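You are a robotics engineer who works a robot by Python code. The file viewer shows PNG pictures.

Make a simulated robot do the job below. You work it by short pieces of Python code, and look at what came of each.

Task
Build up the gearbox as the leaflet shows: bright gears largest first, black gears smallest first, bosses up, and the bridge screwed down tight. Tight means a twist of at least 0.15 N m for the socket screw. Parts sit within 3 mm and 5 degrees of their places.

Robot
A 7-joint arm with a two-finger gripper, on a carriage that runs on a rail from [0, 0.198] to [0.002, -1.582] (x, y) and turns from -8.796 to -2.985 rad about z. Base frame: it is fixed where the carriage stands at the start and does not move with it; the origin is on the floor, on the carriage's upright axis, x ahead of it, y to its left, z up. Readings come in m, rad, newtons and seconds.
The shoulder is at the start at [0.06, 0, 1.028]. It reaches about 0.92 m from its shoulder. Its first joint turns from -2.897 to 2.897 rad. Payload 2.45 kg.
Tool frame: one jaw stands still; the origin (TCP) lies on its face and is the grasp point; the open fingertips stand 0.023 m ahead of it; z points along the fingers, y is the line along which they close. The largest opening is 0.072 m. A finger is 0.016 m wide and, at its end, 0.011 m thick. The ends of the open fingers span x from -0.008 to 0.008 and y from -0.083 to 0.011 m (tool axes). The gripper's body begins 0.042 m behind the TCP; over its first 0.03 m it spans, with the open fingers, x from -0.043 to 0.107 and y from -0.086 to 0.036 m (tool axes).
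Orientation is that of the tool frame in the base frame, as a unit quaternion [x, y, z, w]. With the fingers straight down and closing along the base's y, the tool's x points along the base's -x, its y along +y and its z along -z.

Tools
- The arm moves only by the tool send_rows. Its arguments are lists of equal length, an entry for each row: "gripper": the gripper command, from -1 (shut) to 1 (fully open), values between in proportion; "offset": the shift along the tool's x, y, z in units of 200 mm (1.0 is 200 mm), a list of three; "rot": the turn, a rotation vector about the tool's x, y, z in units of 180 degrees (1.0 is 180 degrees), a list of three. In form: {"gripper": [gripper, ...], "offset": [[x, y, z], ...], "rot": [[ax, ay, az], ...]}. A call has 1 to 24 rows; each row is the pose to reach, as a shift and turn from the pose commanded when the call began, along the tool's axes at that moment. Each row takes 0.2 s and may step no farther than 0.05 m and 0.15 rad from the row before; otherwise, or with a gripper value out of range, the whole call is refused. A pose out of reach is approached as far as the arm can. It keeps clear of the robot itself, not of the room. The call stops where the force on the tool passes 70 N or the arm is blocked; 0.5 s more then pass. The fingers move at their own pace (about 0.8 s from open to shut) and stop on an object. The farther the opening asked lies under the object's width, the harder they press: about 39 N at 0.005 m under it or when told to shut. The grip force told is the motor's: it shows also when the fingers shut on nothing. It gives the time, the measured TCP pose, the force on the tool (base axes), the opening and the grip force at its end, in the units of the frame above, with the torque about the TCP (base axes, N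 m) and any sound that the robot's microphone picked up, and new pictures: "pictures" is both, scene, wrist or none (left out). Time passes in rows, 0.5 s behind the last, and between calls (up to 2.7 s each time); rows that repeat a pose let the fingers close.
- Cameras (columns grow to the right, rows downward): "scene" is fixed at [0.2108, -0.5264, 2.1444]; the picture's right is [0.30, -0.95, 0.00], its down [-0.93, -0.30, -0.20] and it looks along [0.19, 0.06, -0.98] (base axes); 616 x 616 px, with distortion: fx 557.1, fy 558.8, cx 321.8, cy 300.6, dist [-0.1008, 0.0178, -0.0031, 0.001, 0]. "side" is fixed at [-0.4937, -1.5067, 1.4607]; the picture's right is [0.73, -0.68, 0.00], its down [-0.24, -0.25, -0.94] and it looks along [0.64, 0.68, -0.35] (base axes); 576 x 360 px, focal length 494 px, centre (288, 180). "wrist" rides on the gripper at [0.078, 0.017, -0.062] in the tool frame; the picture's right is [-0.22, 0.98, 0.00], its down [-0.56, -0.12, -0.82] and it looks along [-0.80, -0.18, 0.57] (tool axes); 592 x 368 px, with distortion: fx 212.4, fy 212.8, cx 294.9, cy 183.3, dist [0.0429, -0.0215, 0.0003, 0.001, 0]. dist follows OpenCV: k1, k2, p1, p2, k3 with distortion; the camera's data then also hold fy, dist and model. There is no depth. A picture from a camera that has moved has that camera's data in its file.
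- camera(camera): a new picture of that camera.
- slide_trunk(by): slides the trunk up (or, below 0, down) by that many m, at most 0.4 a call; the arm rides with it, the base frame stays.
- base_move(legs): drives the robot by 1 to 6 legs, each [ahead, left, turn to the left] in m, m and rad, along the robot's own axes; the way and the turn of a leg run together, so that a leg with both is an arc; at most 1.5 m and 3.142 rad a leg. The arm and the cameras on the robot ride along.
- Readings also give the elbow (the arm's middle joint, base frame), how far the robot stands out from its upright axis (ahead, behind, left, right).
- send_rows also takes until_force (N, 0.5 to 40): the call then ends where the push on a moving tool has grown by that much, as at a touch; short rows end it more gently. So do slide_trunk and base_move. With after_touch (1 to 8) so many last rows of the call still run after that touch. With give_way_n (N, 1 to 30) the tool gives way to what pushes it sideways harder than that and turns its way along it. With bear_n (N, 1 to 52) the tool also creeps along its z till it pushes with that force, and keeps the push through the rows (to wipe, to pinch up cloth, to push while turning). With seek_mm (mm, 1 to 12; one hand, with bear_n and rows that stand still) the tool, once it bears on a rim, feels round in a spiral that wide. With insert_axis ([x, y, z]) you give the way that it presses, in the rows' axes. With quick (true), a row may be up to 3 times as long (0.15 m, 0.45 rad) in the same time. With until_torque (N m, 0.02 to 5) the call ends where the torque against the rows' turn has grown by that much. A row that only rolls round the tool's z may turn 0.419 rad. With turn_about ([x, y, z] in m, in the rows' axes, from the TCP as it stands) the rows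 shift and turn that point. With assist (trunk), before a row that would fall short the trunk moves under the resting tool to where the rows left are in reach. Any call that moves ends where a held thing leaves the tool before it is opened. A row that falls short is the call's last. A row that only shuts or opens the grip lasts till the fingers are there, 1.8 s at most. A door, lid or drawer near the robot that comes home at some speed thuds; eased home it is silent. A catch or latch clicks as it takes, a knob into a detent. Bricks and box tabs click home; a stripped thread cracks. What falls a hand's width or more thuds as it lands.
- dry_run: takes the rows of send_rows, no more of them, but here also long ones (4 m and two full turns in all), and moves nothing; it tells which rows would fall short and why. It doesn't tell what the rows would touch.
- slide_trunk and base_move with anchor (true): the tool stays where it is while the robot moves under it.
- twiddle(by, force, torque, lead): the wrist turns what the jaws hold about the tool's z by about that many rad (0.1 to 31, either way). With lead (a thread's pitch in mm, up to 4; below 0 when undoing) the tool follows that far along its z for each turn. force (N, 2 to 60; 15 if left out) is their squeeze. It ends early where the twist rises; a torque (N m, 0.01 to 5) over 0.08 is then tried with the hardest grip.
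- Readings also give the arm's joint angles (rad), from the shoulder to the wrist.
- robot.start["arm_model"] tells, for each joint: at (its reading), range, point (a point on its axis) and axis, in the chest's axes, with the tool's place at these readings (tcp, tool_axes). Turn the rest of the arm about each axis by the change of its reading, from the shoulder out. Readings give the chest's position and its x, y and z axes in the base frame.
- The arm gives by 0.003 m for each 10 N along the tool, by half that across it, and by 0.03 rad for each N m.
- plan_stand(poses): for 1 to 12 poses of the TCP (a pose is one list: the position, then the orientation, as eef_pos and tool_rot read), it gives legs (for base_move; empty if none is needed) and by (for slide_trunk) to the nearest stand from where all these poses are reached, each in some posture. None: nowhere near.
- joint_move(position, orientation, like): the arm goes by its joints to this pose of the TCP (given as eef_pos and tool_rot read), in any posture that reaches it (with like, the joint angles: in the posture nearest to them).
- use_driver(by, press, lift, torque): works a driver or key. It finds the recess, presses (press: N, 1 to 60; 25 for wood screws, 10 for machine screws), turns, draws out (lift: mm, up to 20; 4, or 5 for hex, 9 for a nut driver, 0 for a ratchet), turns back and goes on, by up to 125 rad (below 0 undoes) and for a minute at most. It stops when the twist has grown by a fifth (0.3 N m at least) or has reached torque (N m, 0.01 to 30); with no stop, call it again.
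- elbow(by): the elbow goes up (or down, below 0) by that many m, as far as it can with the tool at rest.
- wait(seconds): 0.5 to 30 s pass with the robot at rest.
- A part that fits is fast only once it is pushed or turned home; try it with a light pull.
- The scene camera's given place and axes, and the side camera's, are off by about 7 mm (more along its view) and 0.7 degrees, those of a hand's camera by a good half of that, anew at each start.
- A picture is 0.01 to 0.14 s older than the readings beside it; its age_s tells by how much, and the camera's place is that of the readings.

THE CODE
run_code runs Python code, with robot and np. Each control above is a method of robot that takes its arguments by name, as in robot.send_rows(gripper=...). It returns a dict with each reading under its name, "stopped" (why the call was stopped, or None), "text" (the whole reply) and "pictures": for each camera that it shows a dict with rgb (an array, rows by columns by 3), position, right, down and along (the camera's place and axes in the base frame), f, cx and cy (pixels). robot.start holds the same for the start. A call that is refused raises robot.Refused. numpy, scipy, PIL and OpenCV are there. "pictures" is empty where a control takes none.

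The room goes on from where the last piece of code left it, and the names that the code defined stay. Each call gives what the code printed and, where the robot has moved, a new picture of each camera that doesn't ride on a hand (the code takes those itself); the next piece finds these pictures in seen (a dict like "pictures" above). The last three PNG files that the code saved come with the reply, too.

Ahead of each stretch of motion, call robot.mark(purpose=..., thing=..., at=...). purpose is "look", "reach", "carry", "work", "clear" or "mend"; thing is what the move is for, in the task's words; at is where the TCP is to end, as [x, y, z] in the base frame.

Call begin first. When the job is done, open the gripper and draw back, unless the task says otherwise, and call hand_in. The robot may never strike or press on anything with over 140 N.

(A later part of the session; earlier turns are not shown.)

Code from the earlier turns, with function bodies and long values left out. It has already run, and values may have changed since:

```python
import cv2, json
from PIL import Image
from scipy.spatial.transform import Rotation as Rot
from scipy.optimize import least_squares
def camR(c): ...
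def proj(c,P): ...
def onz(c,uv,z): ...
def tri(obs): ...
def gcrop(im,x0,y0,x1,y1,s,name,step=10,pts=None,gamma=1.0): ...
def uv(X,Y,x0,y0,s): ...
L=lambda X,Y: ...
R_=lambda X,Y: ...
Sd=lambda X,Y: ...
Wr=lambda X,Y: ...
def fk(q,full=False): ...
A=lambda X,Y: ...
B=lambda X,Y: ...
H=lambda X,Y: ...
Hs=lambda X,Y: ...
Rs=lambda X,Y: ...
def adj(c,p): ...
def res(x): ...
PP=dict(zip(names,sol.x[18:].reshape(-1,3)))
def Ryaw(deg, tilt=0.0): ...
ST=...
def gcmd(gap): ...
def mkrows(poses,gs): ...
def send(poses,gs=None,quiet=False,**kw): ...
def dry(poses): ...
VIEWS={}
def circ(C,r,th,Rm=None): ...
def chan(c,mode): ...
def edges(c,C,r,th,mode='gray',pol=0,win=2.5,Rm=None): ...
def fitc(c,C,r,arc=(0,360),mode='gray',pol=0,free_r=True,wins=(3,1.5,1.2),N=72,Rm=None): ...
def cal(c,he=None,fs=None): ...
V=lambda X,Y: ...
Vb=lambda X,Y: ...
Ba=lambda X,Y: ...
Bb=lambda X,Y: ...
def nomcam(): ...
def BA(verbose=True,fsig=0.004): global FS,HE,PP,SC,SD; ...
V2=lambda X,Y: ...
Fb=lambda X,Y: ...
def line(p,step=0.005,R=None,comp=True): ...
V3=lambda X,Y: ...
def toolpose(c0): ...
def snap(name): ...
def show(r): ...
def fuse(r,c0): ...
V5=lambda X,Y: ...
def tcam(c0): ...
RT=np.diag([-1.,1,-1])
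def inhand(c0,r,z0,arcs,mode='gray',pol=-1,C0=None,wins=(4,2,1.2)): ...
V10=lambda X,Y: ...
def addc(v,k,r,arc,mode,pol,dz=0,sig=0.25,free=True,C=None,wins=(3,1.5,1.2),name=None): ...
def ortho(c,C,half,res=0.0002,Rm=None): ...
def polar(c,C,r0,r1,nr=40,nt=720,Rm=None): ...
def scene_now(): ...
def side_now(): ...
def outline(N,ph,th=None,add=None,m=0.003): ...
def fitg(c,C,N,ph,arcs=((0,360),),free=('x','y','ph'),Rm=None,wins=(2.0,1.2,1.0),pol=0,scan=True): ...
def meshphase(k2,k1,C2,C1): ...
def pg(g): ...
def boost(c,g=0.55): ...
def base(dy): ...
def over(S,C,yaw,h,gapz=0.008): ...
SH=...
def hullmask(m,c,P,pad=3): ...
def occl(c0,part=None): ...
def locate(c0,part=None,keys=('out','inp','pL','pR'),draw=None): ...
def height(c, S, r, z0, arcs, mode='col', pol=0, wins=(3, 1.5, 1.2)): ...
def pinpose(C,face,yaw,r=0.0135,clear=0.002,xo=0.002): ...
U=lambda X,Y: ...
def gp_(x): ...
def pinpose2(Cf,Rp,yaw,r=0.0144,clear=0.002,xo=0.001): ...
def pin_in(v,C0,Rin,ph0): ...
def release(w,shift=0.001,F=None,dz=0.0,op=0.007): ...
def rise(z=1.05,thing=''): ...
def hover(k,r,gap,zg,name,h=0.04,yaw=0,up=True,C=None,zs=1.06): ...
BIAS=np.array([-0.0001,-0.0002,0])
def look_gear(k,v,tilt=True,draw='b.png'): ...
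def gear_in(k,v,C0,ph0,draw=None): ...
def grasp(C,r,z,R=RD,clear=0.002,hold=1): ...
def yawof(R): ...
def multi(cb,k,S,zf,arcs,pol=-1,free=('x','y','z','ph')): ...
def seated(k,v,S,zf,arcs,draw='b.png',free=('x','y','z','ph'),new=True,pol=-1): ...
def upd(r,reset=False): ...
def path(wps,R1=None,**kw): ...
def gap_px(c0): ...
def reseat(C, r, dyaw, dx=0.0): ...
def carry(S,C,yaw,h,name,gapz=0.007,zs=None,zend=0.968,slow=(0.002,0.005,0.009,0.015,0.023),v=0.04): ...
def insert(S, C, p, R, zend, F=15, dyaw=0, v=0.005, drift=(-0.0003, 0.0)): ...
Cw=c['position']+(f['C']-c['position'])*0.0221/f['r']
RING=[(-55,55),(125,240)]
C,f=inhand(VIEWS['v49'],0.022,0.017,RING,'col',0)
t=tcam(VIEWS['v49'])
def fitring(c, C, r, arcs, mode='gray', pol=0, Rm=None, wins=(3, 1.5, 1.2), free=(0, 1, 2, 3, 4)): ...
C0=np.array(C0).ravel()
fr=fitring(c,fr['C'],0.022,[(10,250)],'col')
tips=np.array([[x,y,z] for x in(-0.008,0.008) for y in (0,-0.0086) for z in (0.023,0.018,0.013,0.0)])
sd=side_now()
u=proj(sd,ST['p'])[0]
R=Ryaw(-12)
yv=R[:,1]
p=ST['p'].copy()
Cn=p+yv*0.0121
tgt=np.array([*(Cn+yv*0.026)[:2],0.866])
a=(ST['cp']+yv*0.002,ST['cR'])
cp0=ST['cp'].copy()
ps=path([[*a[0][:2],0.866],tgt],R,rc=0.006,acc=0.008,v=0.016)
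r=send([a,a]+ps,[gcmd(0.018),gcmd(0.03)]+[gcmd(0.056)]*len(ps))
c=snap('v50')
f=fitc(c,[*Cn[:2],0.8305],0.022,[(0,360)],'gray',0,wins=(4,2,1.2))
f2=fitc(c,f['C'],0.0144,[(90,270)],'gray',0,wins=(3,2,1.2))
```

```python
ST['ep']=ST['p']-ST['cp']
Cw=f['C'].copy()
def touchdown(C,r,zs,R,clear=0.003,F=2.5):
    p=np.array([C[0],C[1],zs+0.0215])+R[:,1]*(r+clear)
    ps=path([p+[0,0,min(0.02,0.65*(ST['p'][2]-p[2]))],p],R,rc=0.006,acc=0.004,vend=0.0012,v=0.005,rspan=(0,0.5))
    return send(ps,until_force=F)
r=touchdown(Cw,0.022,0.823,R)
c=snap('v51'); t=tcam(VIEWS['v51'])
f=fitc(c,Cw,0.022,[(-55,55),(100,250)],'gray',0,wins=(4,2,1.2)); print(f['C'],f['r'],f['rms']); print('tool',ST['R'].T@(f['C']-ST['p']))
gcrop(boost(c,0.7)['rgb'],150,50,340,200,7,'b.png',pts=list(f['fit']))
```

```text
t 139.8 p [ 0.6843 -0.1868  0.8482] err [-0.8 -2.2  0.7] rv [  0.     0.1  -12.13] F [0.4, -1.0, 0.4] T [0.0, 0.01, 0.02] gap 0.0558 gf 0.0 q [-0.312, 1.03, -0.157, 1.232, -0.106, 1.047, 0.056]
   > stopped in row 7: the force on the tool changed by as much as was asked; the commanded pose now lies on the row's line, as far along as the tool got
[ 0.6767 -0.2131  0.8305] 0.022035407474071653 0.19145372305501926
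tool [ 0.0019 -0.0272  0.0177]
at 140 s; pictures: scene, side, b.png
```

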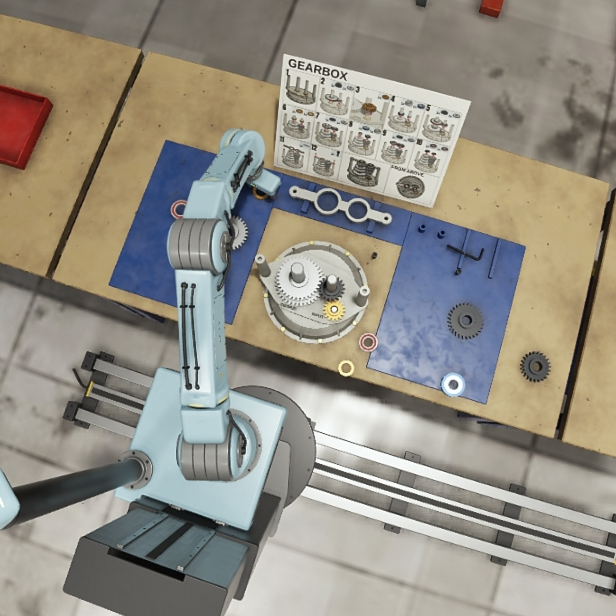

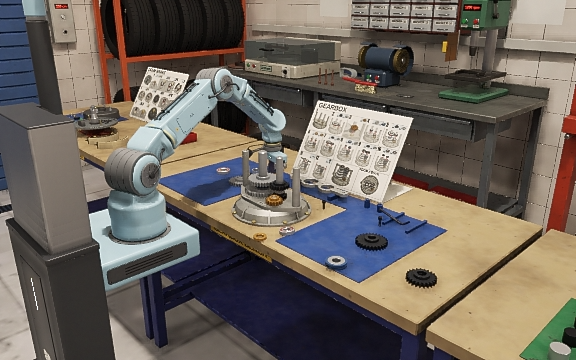

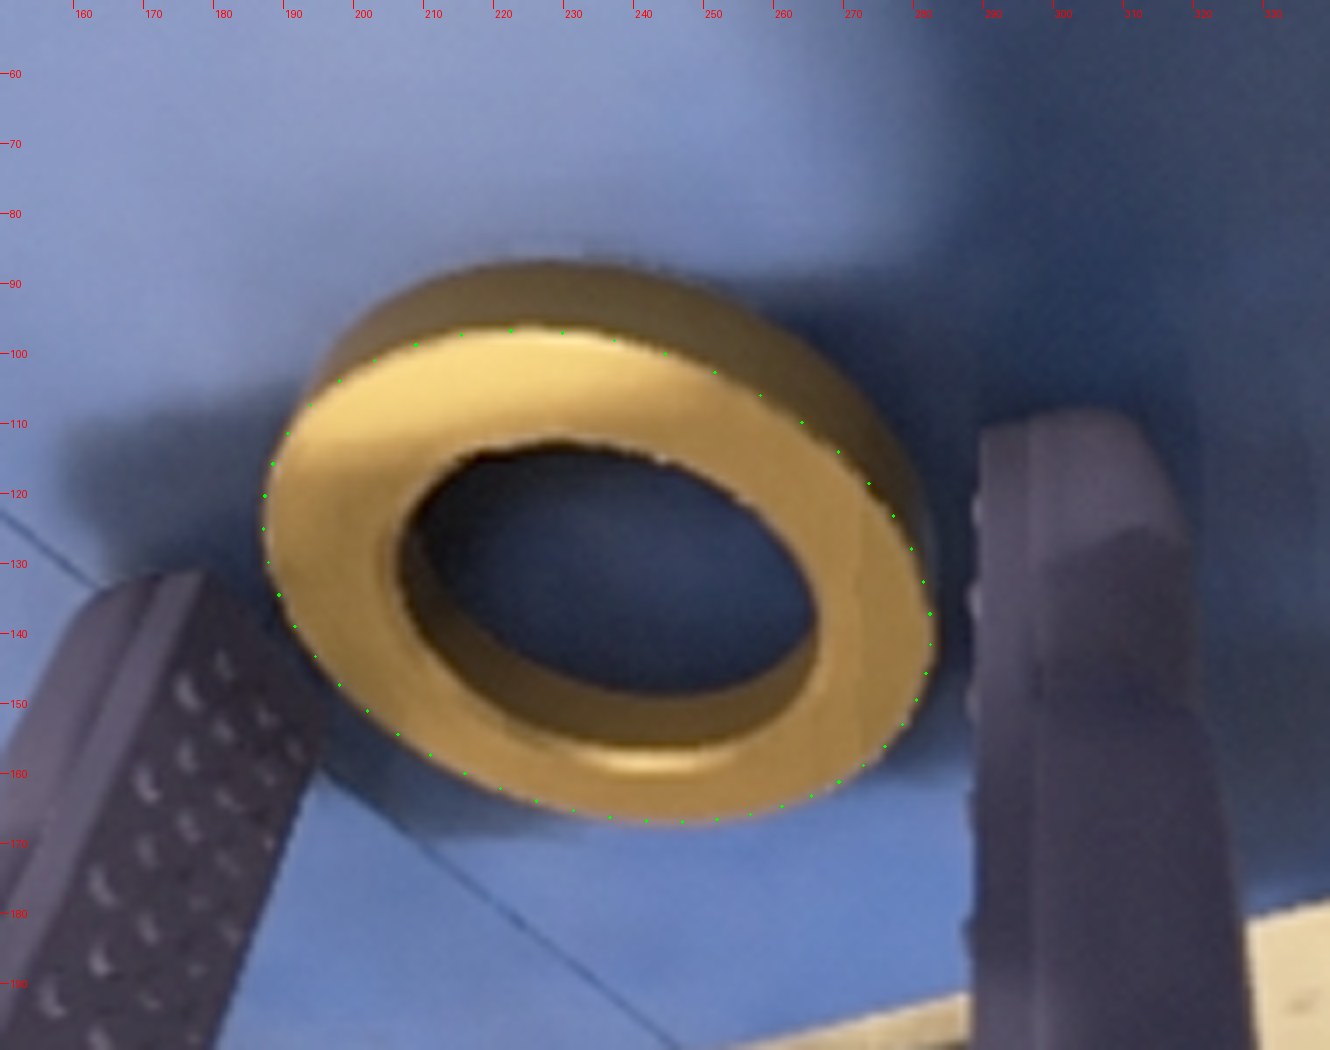

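```python
R0=ST['cR']; q=ST['cp']+R0@np.array([0.0016,-0.0046,0.0])
r=send([(q,R0)]*5,[gcmd(0.0500),gcmd(0.0500),gcmd(0.0402),gcmd(0.0402),gcmd(0.0402)])
c=snap('v52'); t=tcam(VIEWS['v52'])
C,f=inhand(VIEWS['v52'],0.022,0.0177,RING,'gray',0); print(C,f['rms'])
gcrop(boost(c,0.7)['rgb'],150,50,340,200,7,'b.png',pts=list(f['fit']))
```

```text
t 141.0 p [ 0.681  -0.1904  0.8487] err [-1.6 -1.6  1.2] rv [  0.04   0.12 -12.17] F [0.27, 0.32, 0.16] T [0.0, 0.0, 0.0] gap 0.0422 gf 17.5 q [-0.309, 1.021, -0.155, 1.255, -0.101, 1.03, 0.054]
[-0.0001 -0.0222  0.0183] 0.16926860415598696
at 141 s; pictures: scene, side, b.png
```

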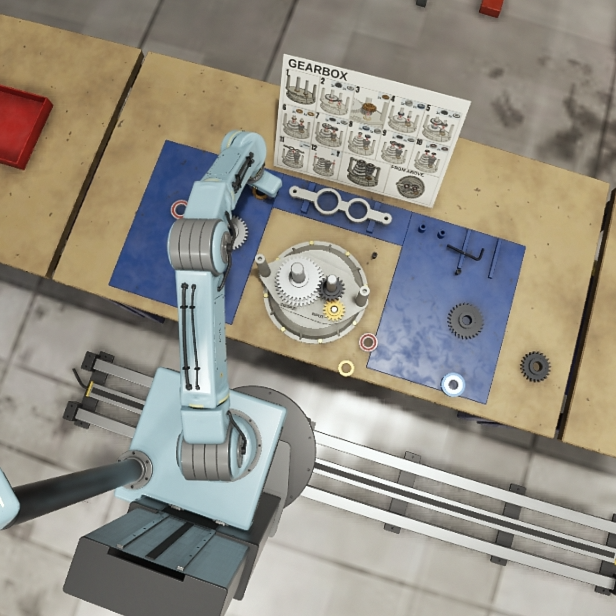

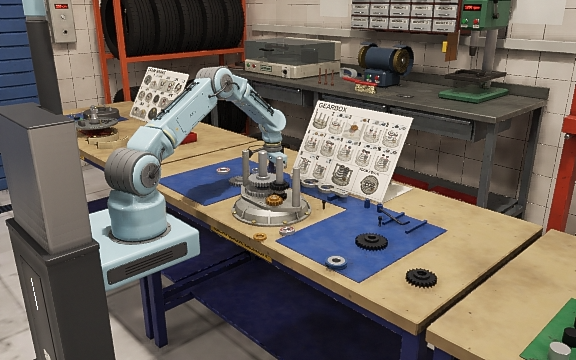

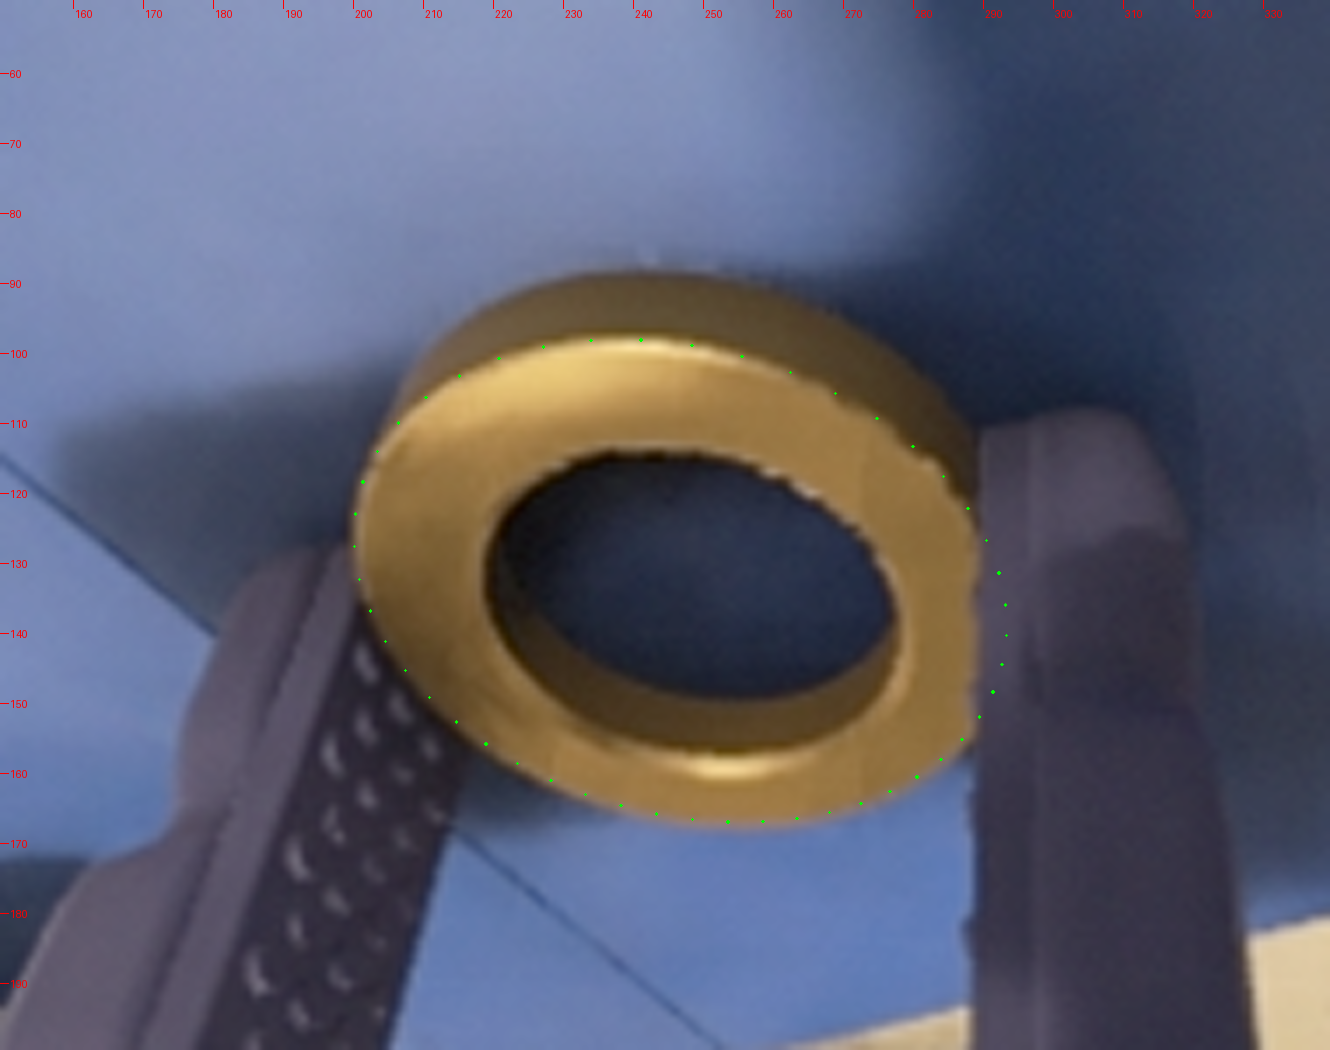

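```python
CW=C.copy()
t_,R_=over(SH['out']+BIAS,CW,0,0.007)
robot.mark(purpose='carry',thing='large brass washer',at=[float(t_[0]),float(t_[1]),0.968])
r=send([(ST['cp']+[0,0,s],ST['cR']) for s in (0.002,0.005,0.009,0.015)])
c=snap('v53'); t=tcam(VIEWS['v53'])
C,f=inhand(VIEWS['v53'],0.022,0.0183,RING,'gray',0,C0=CW); print(C,f['rms'])
fr=fitring(t,CW,0.022,[(-55,55),(110,250)],'gray',Rm=RT); print(fr['C'],fr['tilt'],fr['rms'])
fr=fitring(tcam(VIEWS['v52']),CW,0.022,[(-55,55),(110,250)],'gray',Rm=RT); print(fr['C'],fr['tilt'],fr['rms'])
gcrop(boost(c,0.7)['rgb'],150,50,340,200,7,'b.png',pts=list(f['fit']))
```

```text
t 142.2 p [ 0.6816 -0.1917  0.8635] err [-1.1 -2.9  1. ] rv [  0.03   0.13 -12.18] F [-0.9, -0.6, 0.1] T [-0.01, -0.01, -0.01] gap 0.0422 gf 17.2 q [-0.309, 0.997, -0.159, 1.257, -0.113, 1.058, 0.045]
[-0.0001 -0.0222  0.0184] 0.19225420528808237
[ 0.0003 -0.0219  0.0178] [0.1501 0.6549] 0.1429752465804191
[-0.0004 -0.0226  0.0187] [-0.8732 -0.2764] 0.15088719088947458
at 142 s; pictures: scene, side, b.png
```

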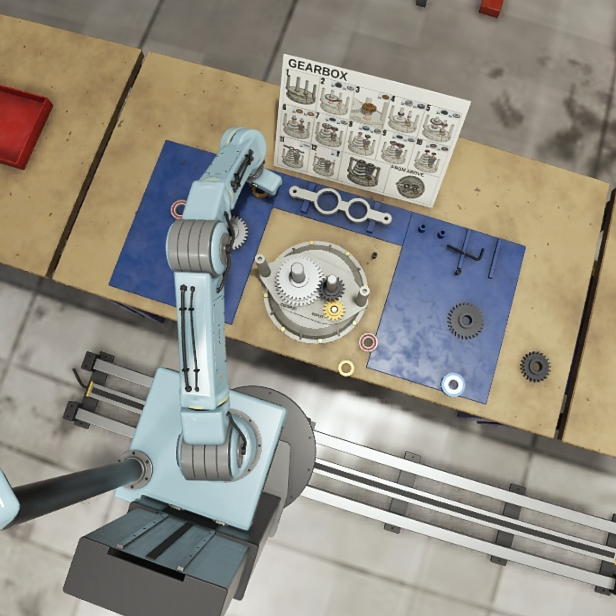

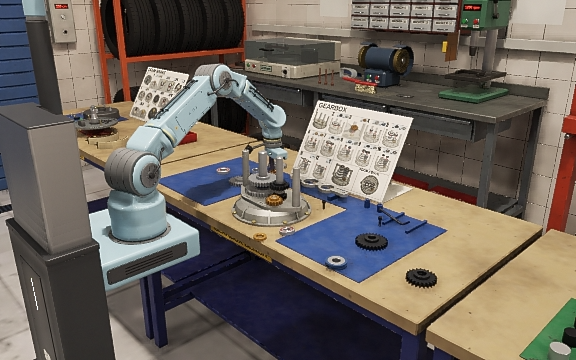

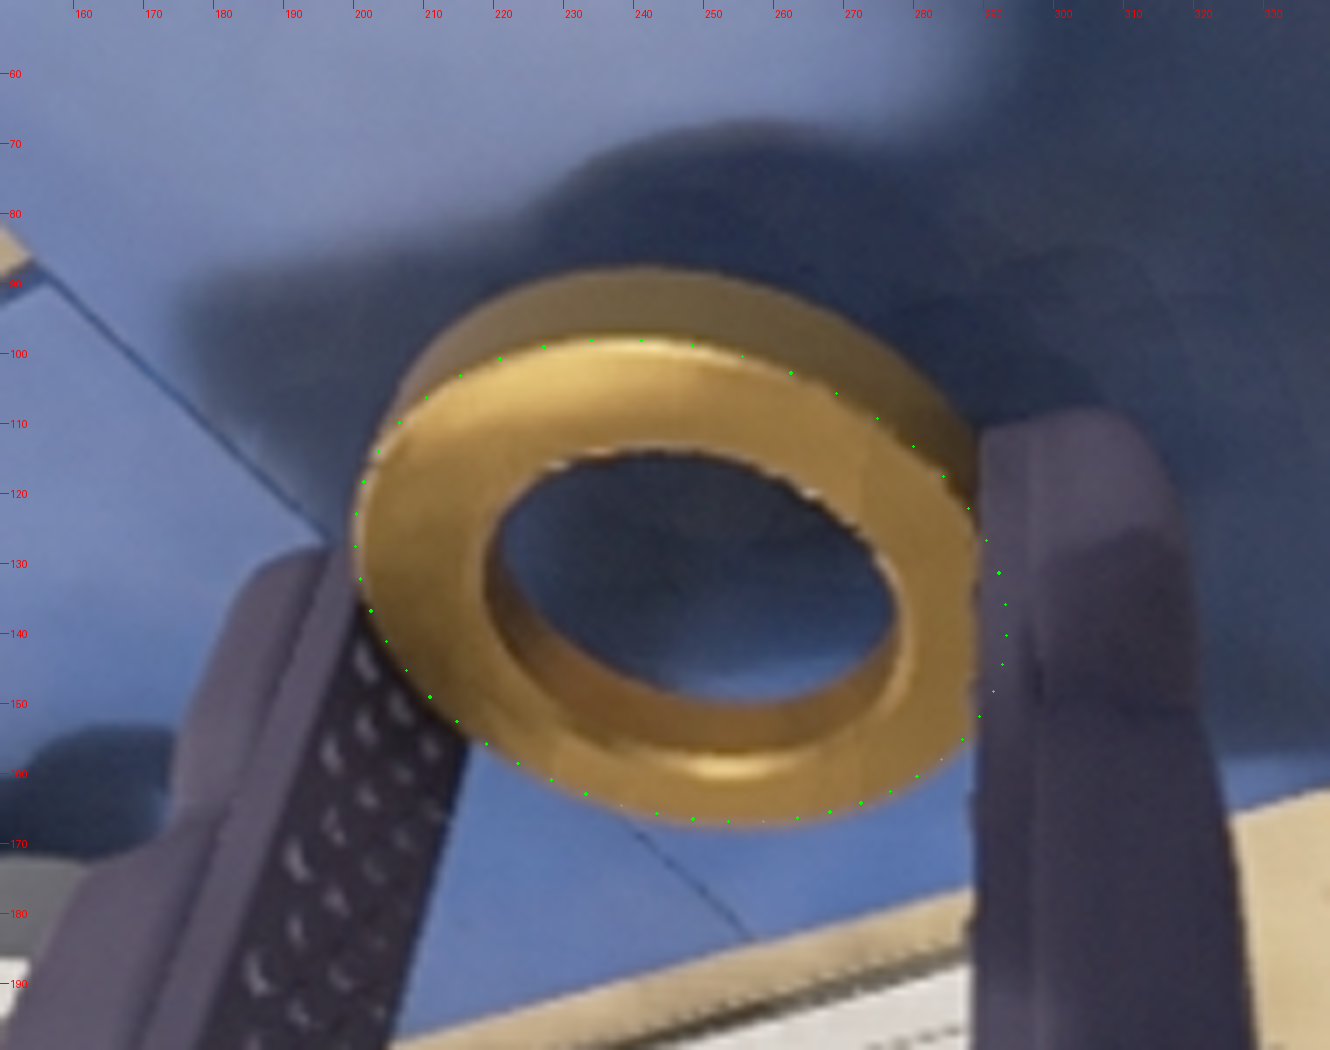

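```python
for v in ['v50','v51','v52','v53']:
    t=tcam(VIEWS[v]); C0=VIEWS[v]['tR'].T@(np.array([0.6766,-0.2129,0.8305])-VIEWS[v]['tp']) if v<'v52' else CW
    f=fitc(t,C0,0.022,[(-55,55),(110,250)],'col',0,Rm=RT,wins=(3,1.5,1.2))
    th=np.radians(np.arange(140,221,4.)); z=f['C'][2]+0.007
    for win in (3,1.5,1.2):
        e,n,ok,g=edges(t,[*f['C'][:2],z],f['r'],th,'col',0,win,RT)
        z=least_squares(lambda x:((proj(t,circ([*f['C'][:2],x[0]],f['r'],th,RT))-e)*n).sum(1)[ok],[z],x_scale=1e-3,loss='cauchy',f_scale=0.3).x[0]
    fi=fitc(t,f['C'],0.0143,[(0,360)],'col',0,Rm=RT,wins=(3,1.5,1.2))
    fb=fitc(t,[*f['C'][:2],z],0.0143,[(-50,50)],'col',0,Rm=RT,wins=(3,1.5,1.2),free_r=False)
    print(v,f['C'],round(f['r'],5),'bottom',round(z,4),'bore',fi['C'],round(fi['r'],5),'bore bottom far',fb['C'],'gap',VIEWS[v]['gap'],gap_px(VIEWS[v]))
print(t['position'])
print({k:VIEWS[k]['gap'] for k in VIEWS if 'gap' in VIEWS[k]})
# mat corner height from v48 and v49
gcrop(VIEWS['v48']['rgb'],195,30,235,70,20,'a.png',step=2); gcrop(VIEWS['v49']['rgb'],188,75,228,115,20,'c.png',step=2)
```

```text
v50 [-0.0024 -0.0238  0.0362] 0.02207 bottom 0.0432 bore [-0.002  -0.0235  0.0362] 0.01412 bore bottom far [-0.0028 -0.024   0.0432] gap 0.0558 0.0562
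v51 [ 0.0018 -0.0272  0.0177] 0.02217 bottom 0.0248 bore [ 0.0023 -0.0269  0.0177] 0.01416 bore bottom far [ 0.0013 -0.0276  0.0248] gap 0.0558 0.0561
v52 [-0.0004 -0.0222  0.0183] 0.02228 bottom 0.0253 bore [ 0.0001 -0.0219  0.0183] 0.01426 bore bottom far [-0.0009 -0.0225  0.0253] gap 0.0422 0.042749999999999996
v53 [-0.0004 -0.0223  0.0183] 0.02224 bottom 0.0255 bore [ 0.0001 -0.0219  0.0183] 0.01427 bore bottom far [-0.0012 -0.0224  0.0255] gap 0.0422 0.042749999999999996
[ 0.067   0.0156 -0.0587]
{'start': 0.072, 'v1': 0.072, 'v2': 0.0582, 'v3': 0.0582, 'v4': 0.0458, 'v5': 0.0451, 'v6': 0.0451, 'v7': 0.0451, 'v8': 0.0451, 'v9': 0.0535, 'v10': 0.0535, 'v11': 0.0535, 'v12': 0.0445, 'v13': 0.0324, 'v14': 0.0324, 'v15': 0.0324, 'v16': 0.041, 'v17': 0.0393, 'v18': 0.0393, 'v19': 0.029, 'v20': 0.0282, 'v21': 0.0282, 'v22': 0.0715, 'v23': 0.0553, 'v24': 0.0475, 'v25': 0.0475, 'v26': 0.0511, 'v27': 0.0511, 'v28': 0.0511, 'v29': 0.0511, 'v30': 0.064, 'v31': 0.0438, 'v32': 0.0299, 'v33': 0.0299, 'v34': 0.039, 'v35': 0.0581, 'v36': 0.0444, 'v37': 0.0444, 'v38': 0.0531, 'v39': 0.0514, 'v40': 0.0392, 'v42': 0.0001, 'v43': 0.0395, 'v44': 0.0395, 'v45': 0.0395, 'v46': 0.0395, 'v47': 0.0471, 'v48': 0.0565, 'v49': 0.0086, 'v50': 0.0558, 'v51': 0.0558, 'v52': 0.0422, 'v53': 0.0422}
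at 142 s; pictures: a.png, c.png
```

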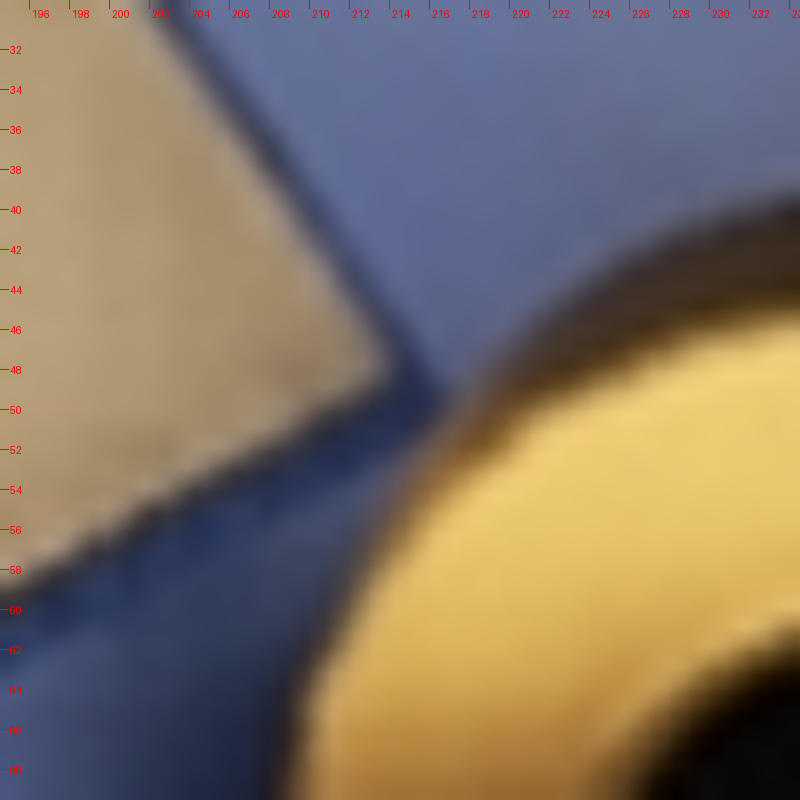

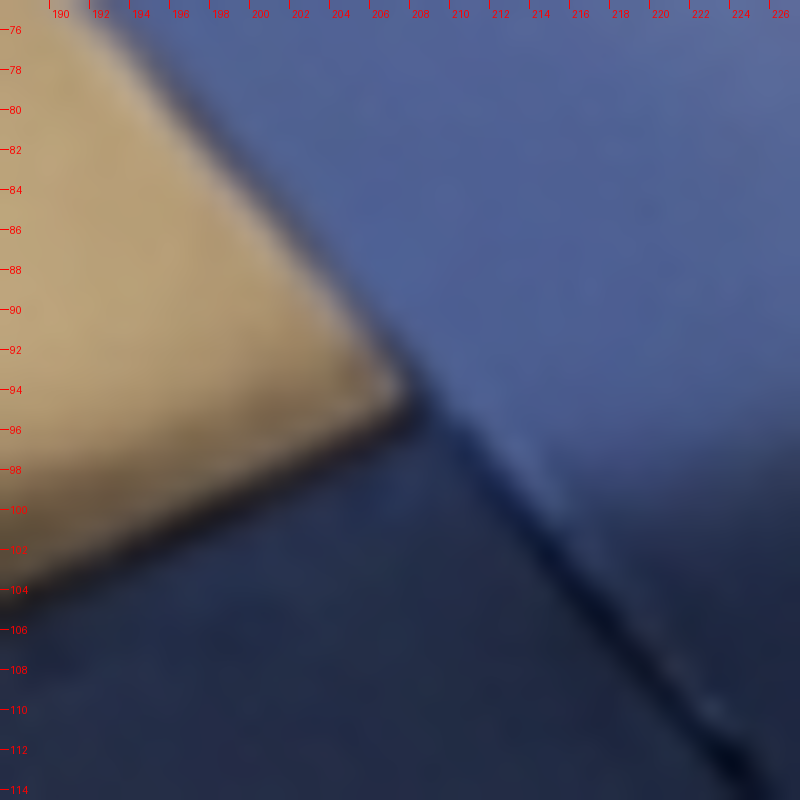

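```python
CW=np.array([0.0007,-0.0216,0.0172])
r=carry(SH['out']+BIAS,CW,-6,0.007,'large brass washer',slow=(0.006,0.017)); assert not r['stopped']
c=snap('v54')
C,f=inhand(VIEWS['v54'],0.022,0.0183,RING,'gray',0,C0=[-0.0001,-0.0222,0.0183]); print(C,f['rms'])
p,R,cc=locate(VIEWS['v54'],[(CW,0.023,0,-0.008)],draw='a.png'); print(p+R@CW-SH['out'])
```

```text
16 rows
t 145.9 p [ 0.4702 -0.3603  1.0363] err [-5.2 -0.2 -0.4] rv [-0.14 -0.11 -5.93] F [-0.3, 0.4, -1.2] T [0.05, 0.0, -0.01] gap 0.0422 gf 17.1 q [-0.119, 0.276, -0.215, 2.042, -0.183, 0.965, -0.29]
[ 0.0004 -0.0216  0.0174] 0.1543699279128653
locate: shift mm [-0.04 -0.31  0.62] rot [-0.1   0.04  0.15] [('inp', 80), ('inp', 36), ('pL', 79), ('pR', 90)] med px 0.13
[-0.0042  0.0016  0.0134]
at 146 s; pictures: scene, side, a.png
```

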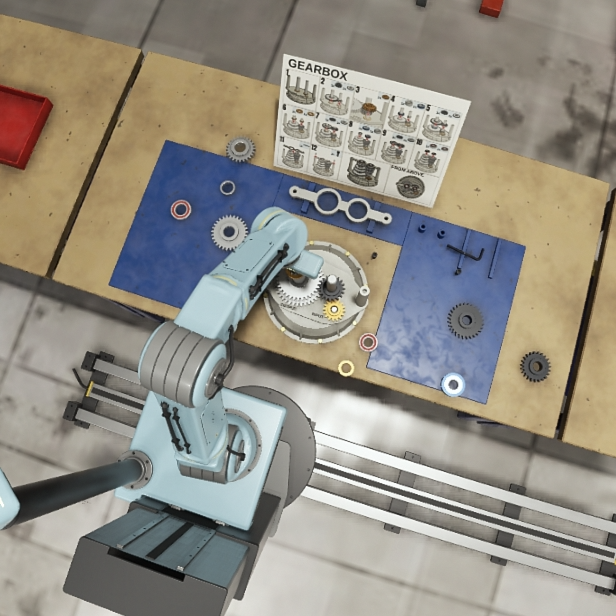

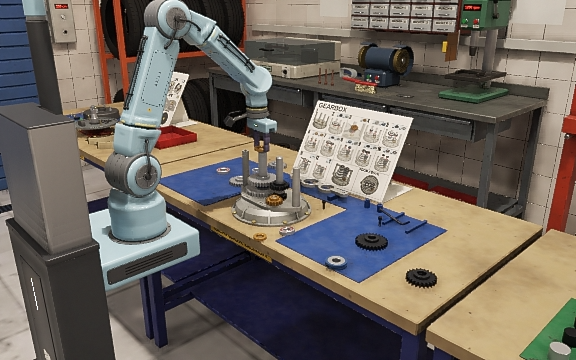

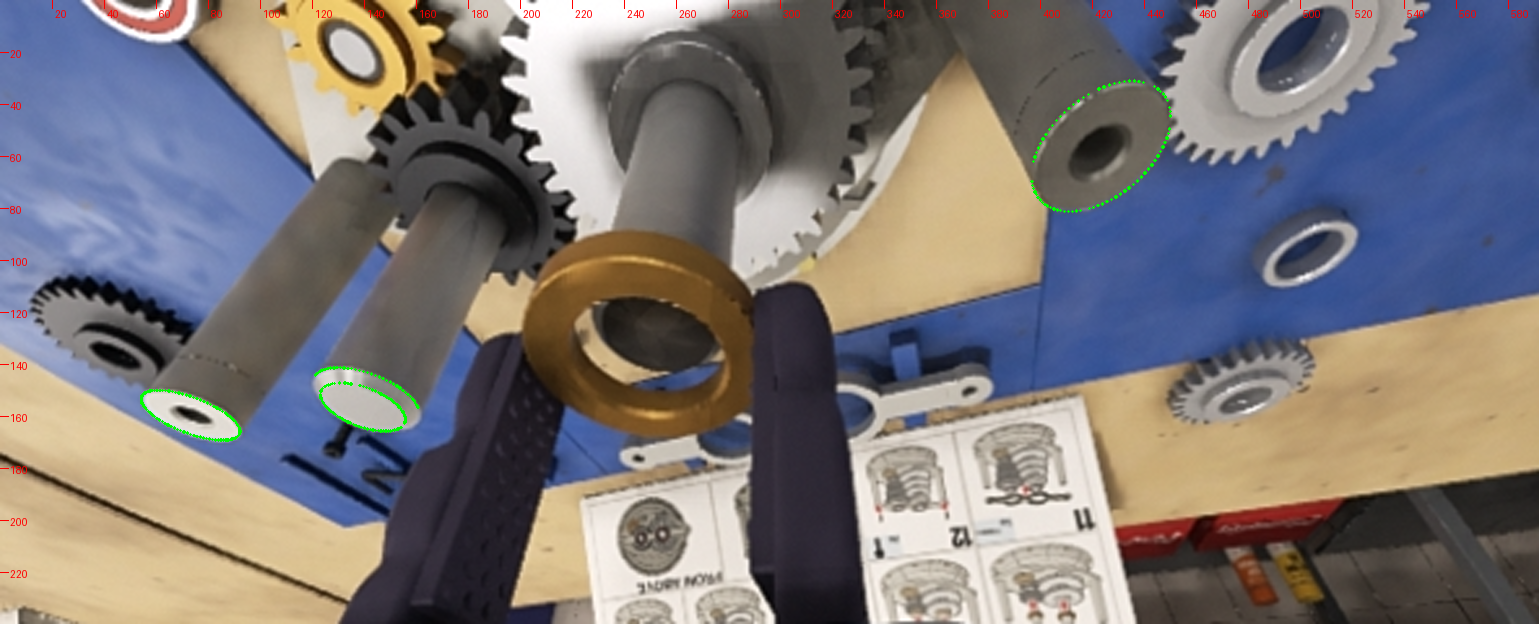

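```python
def centre(S,C,p,R,h,gapz=0.002):
    ST['ep']=p-ST['cp']
    tg=S+BIAS+[0,0,h+gapz]-R@C
    return send(path([tg],None,acc=0.003,v=0.004))
r=centre(SH['out'],CW,p,R,0.007)
c=snap('v55'); p,R,cc=locate(VIEWS['v55'],[(CW,0.023,0,-0.008)]); print(p+R@CW-SH['out'])
gcrop(boost(c,0.7)['rgb'],170,60,340,190,8,'b.png',pts=proj(cc,circ(SH['out'],0.0116,np.linspace(0,6.28,40))))
if np.linalg.norm((p+R@CW-SH['out'])[:2])<0.002:
    ST['ep']=p-ST['cp']
    r=insert(SH['out'],CW,p,R,0.968,F=6); c=snap('v56'); gcrop(boost(c,0.7)['rgb'],120,0,400,200,5,'a.png')
```

```text
t 146.8 p [ 0.4753 -0.3629  1.0321] err [-4.3 -1.  -0.3] rv [-0.18 -0.15 -5.85] F [1.4, 0.3, -0.2] T [0.0, 0.01, 0.01] gap 0.0422 gf 17.3 q [-0.112, 0.293, -0.213, 2.032, -0.176, 0.958, -0.298]
locate: shift mm [-0.17 -0.14  0.21] rot [-0.07  0.02  0.02] [('inp', 76), ('inp', 42), ('pL', 79), ('pR', 90)] med px 0.13
[ 0.0007 -0.0009  0.0087]
correction [-0.8269  0.6808]
t 150.0 p [ 0.4738 -0.3615  0.9683] err [-4.6 -0.2  0.2] rv [-0.16 -0.12 -5.87] F [-0.7, 0.2, -1.1] T [0.01, 0.03, 0.01] gap 0.0422 gf 17.5 q [-0.087, 0.4, -0.188, 2.112, -0.072, 0.742, -0.271]
at 150 s; pictures: scene, side, b.png, a.png
```

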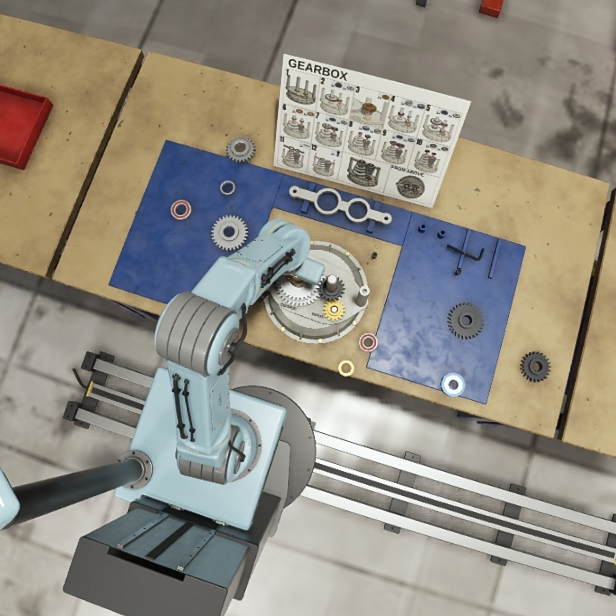

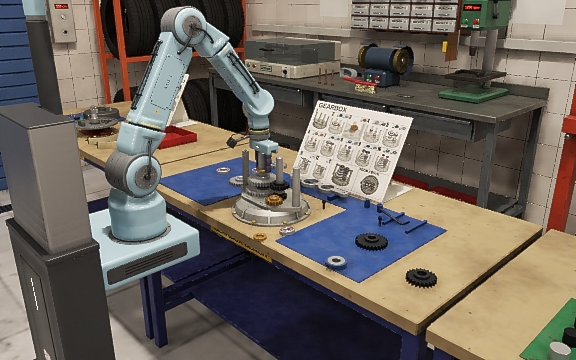

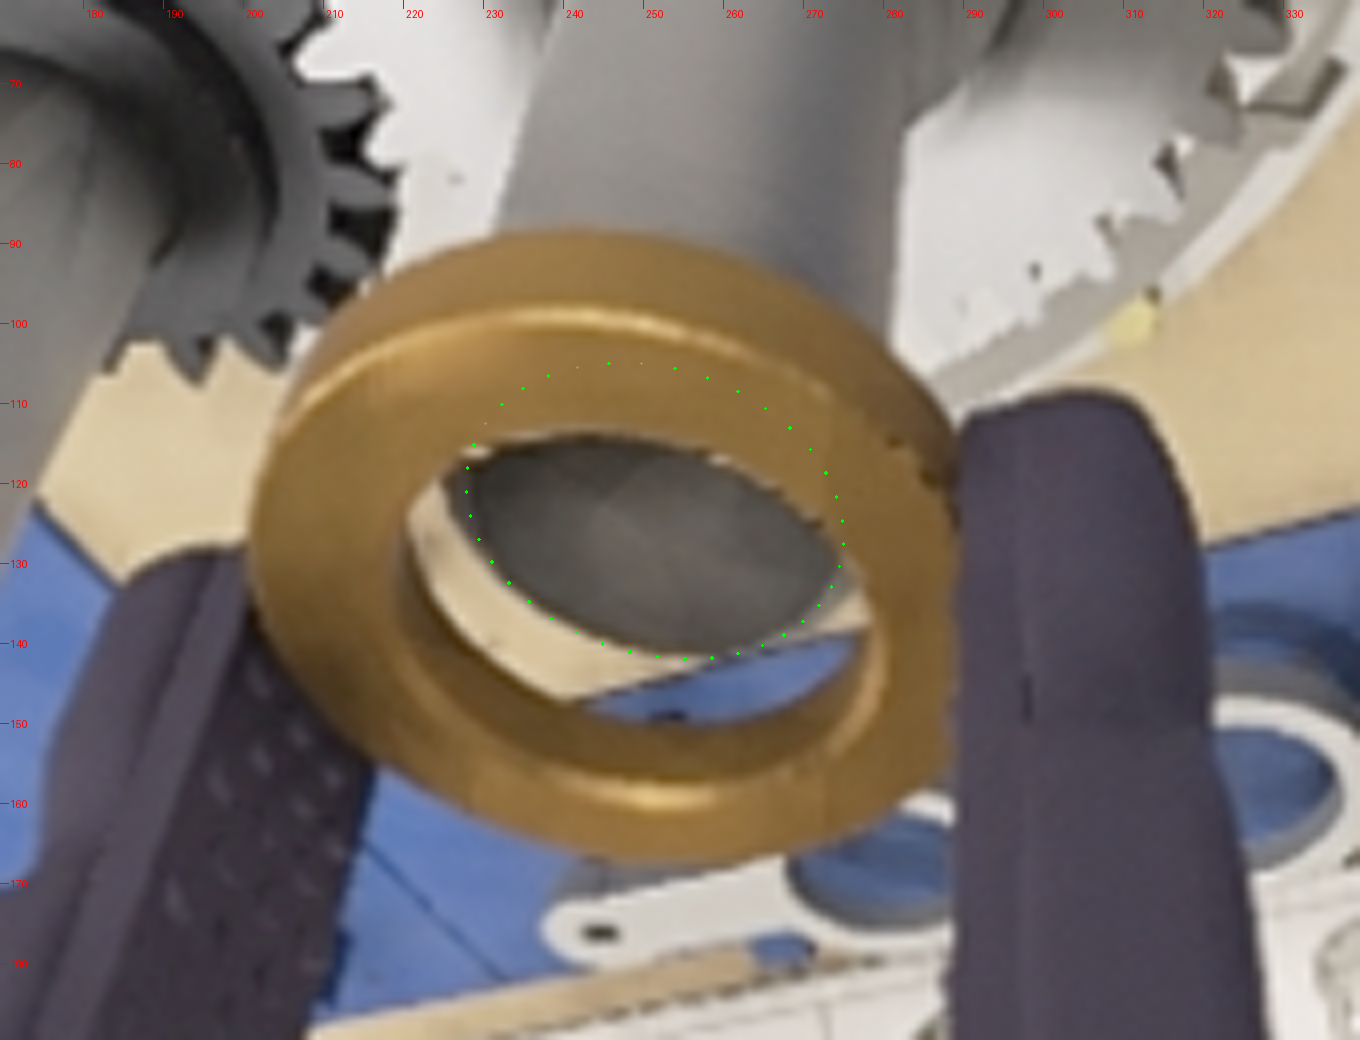

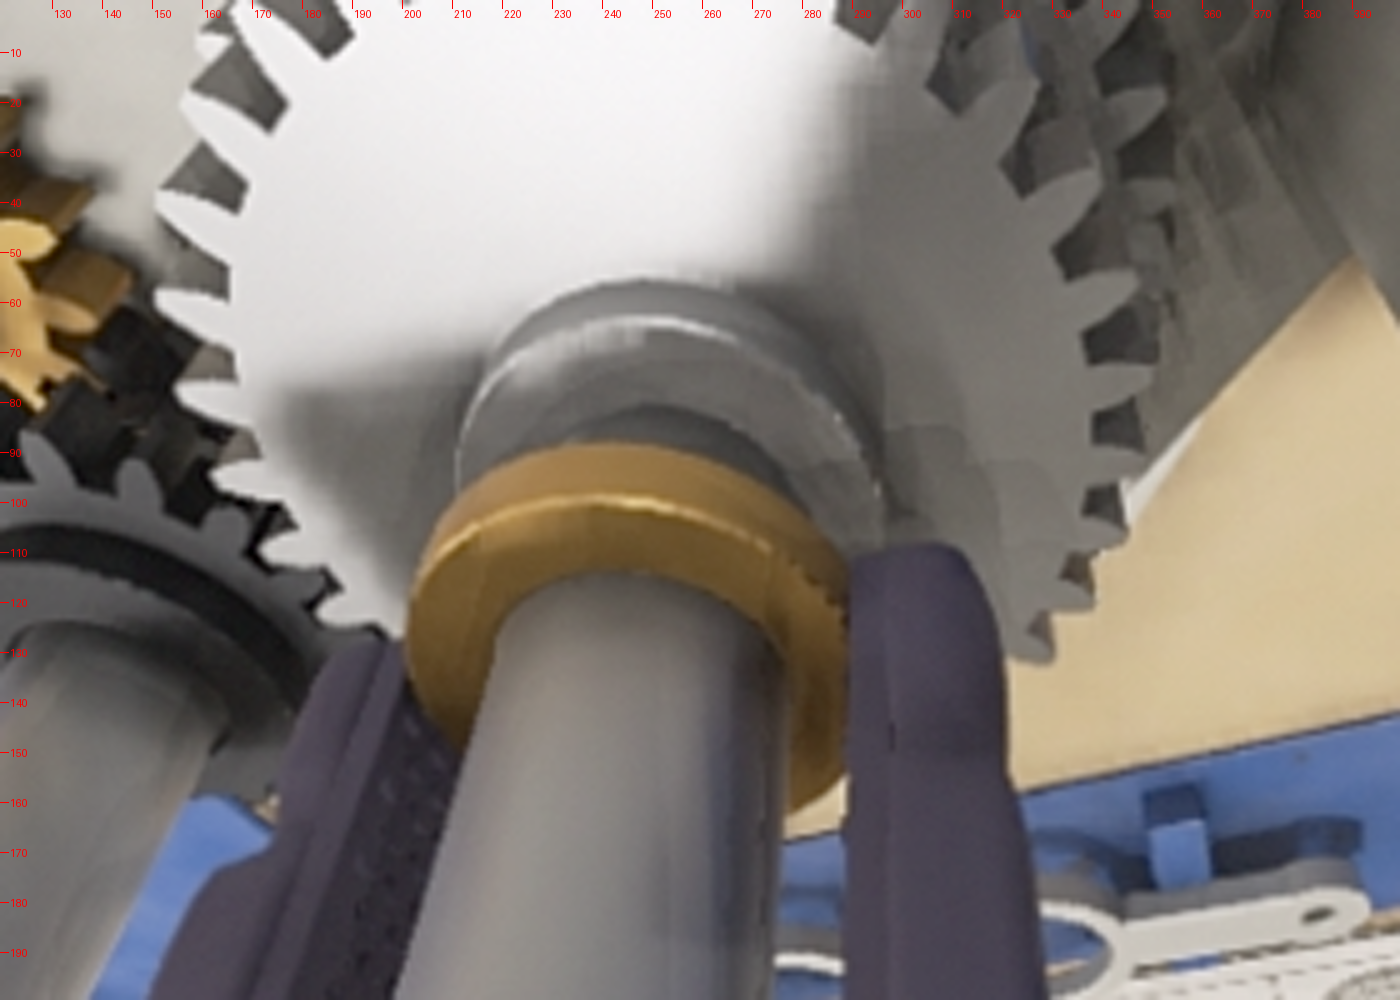

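```python
robot.mark(purpose='clear',thing='large brass washer',at=[float(x) for x in ST['p']])
r=release(0.043,shift=0.0012,F=[0,0,0])
c=snap('v57')
print(height(c,SH['out'],0.0216,0.9335,[(120,250)]), height(c,SH['out'],0.0143,0.9335,[(140,230)]))
gcrop(boost(c,0.7)['rgb'],120,0,400,200,5,'a.png',pts=proj(c,circ([*SH['out'][:2],0.9335],0.0216,np.linspace(0,6.28,40))))
for yw in (0,-20):
    R=Ryaw(yw); g=np.array([0.3152,-0.5481,0.844])+R[:,1]*0.021
    print(dry([(np.array([0.47,-0.36,1.07]),ST['cR']),(g+[0,0,0.15],R),(g,R)]))
```

```text
t 150.8 p [ 0.4737 -0.3601  0.9676] err [-4.8 -0.1 -0.5] rv [-0.14 -0.1  -5.86] F [-0.8, 1.2, 0.1] T [0.0, -0.01, 0.0] gap 0.0499 gf 0.0 q [-0.091, 0.4, -0.188, 2.115, -0.072, 0.738, -0.267]
(np.float64(0.9343), 0.26) (np.float64(0.9344), 0.37)
3 rows; every row is in reach
{'stopped': None, 'text': 'every row is in reach', 'every row is in reach': '', 'pictures': {}}
3 rows; every row is in reach
{'stopped': None, 'text': 'every row is in reach', 'every row is in reach': '', 'pictures': {}}
at 151 s; pictures: scene, side, a.png
```

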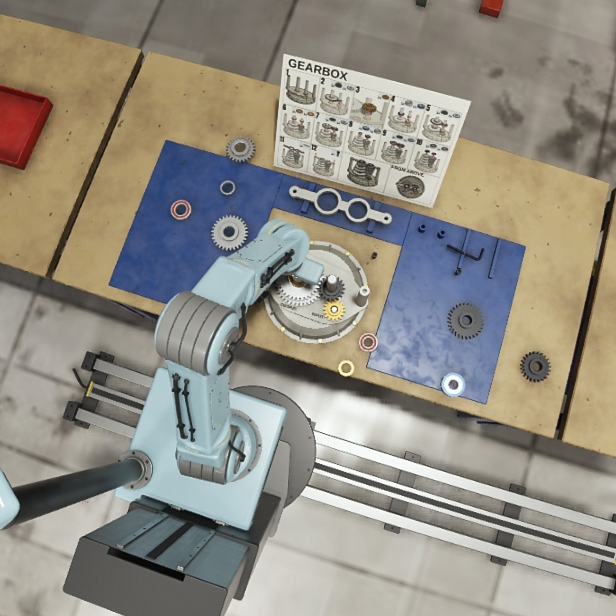

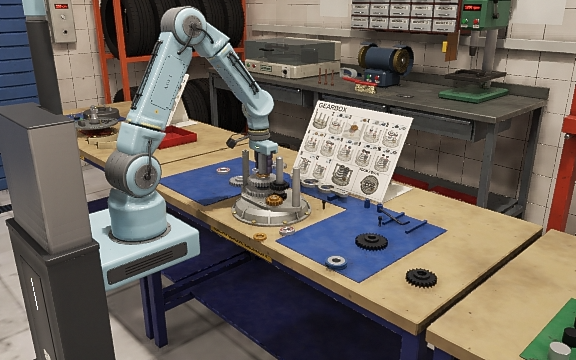

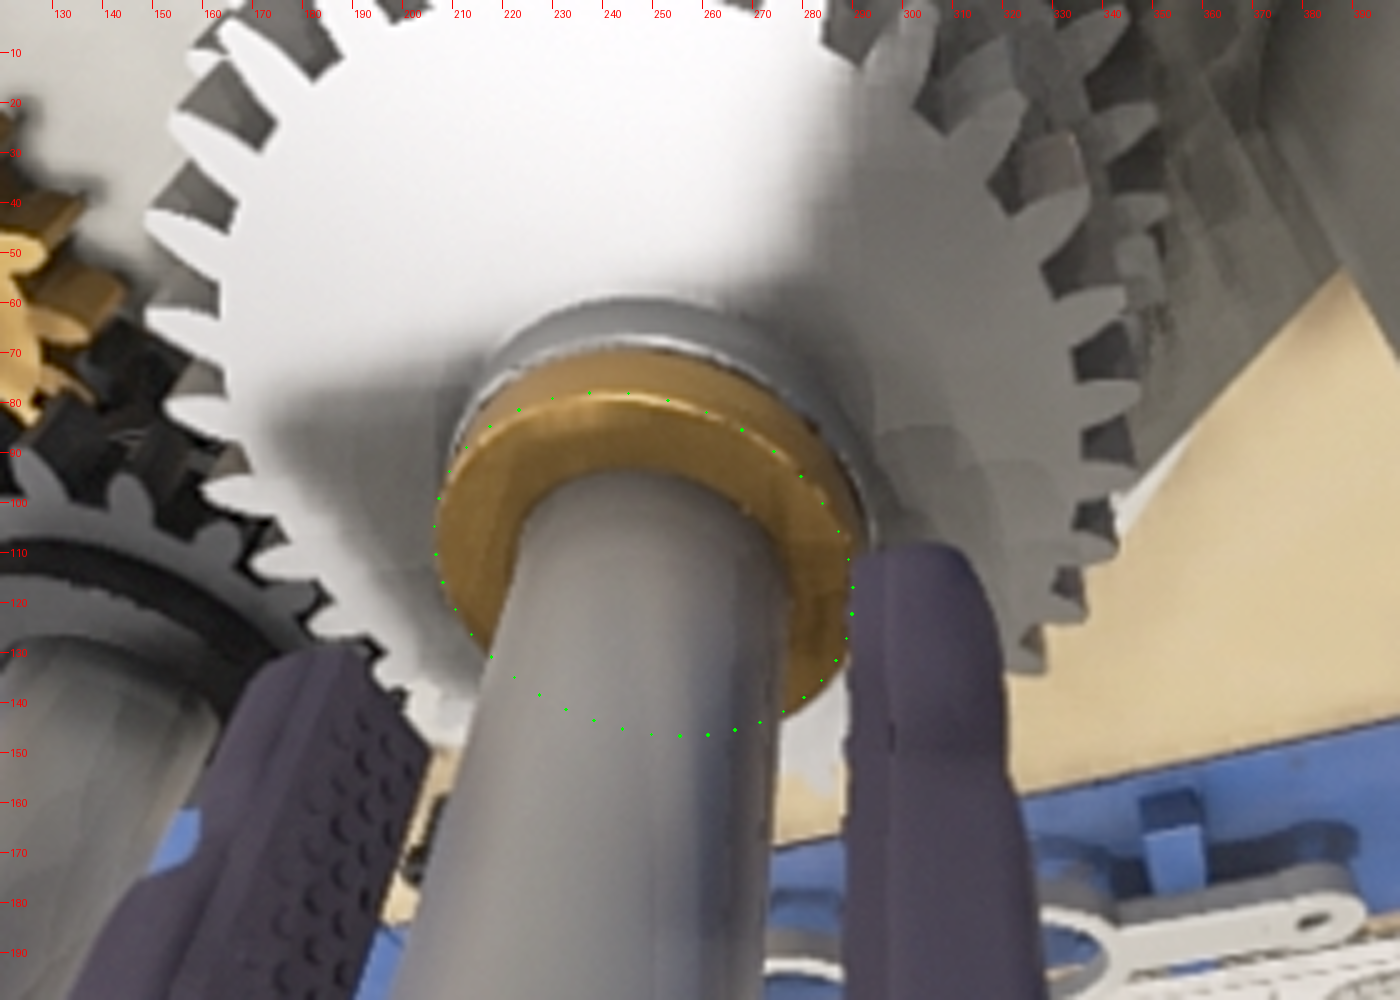

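```python
PP['waS']=np.array([0.3152,-0.5481,0.8275])
r=hover('waS',0.0185,0.050,0.8445,'small brass washer',yaw=-6,h=0.03)
c=snap('v58')
f=fitc(c,PP['waS'],0.0185,[(0,360)],'col',0,wins=(5,2,1.2)); f2=fitc(c,f['C'],0.0113,[(0,360)],'col',0,wins=(3,2,1.2))
print(f['C'],f['r'],f['rms'],f2['C'],f2['r']); print(height(c,f['C'],f['r'],0.8205,[(140,220)]))
gcrop(c['rgb'],150,10,340,170,7,'b.png',pts=list(f['fit'])+list(f2['fit']))
Image.fromarray(cv2.resize(c['rgb'],None,fx=2,fy=2)).save('a.png')
```

```text
t 153.9 p [ 0.3164 -0.5231  0.8717] err [-5.8  2.1 -3. ] rv [-0.04 -0.04 -5.96] F [0.8, 0.6, -0.7] T [-0.02, -0.02, -0.02] gap 0.0499 gf 0.0 q [0.531, 0.497, -0.124, 2.484, 0.3, 0.199, -0.929]
[ 0.3147 -0.5471  0.8275] 0.018675410264117398 0.12957990369443423 [ 0.3144 -0.5468  0.8275] 0.010972636174791469
(np.float64(0.8206), 0.18)
at 154 s; pictures: scene, side, b.png, a.png
```

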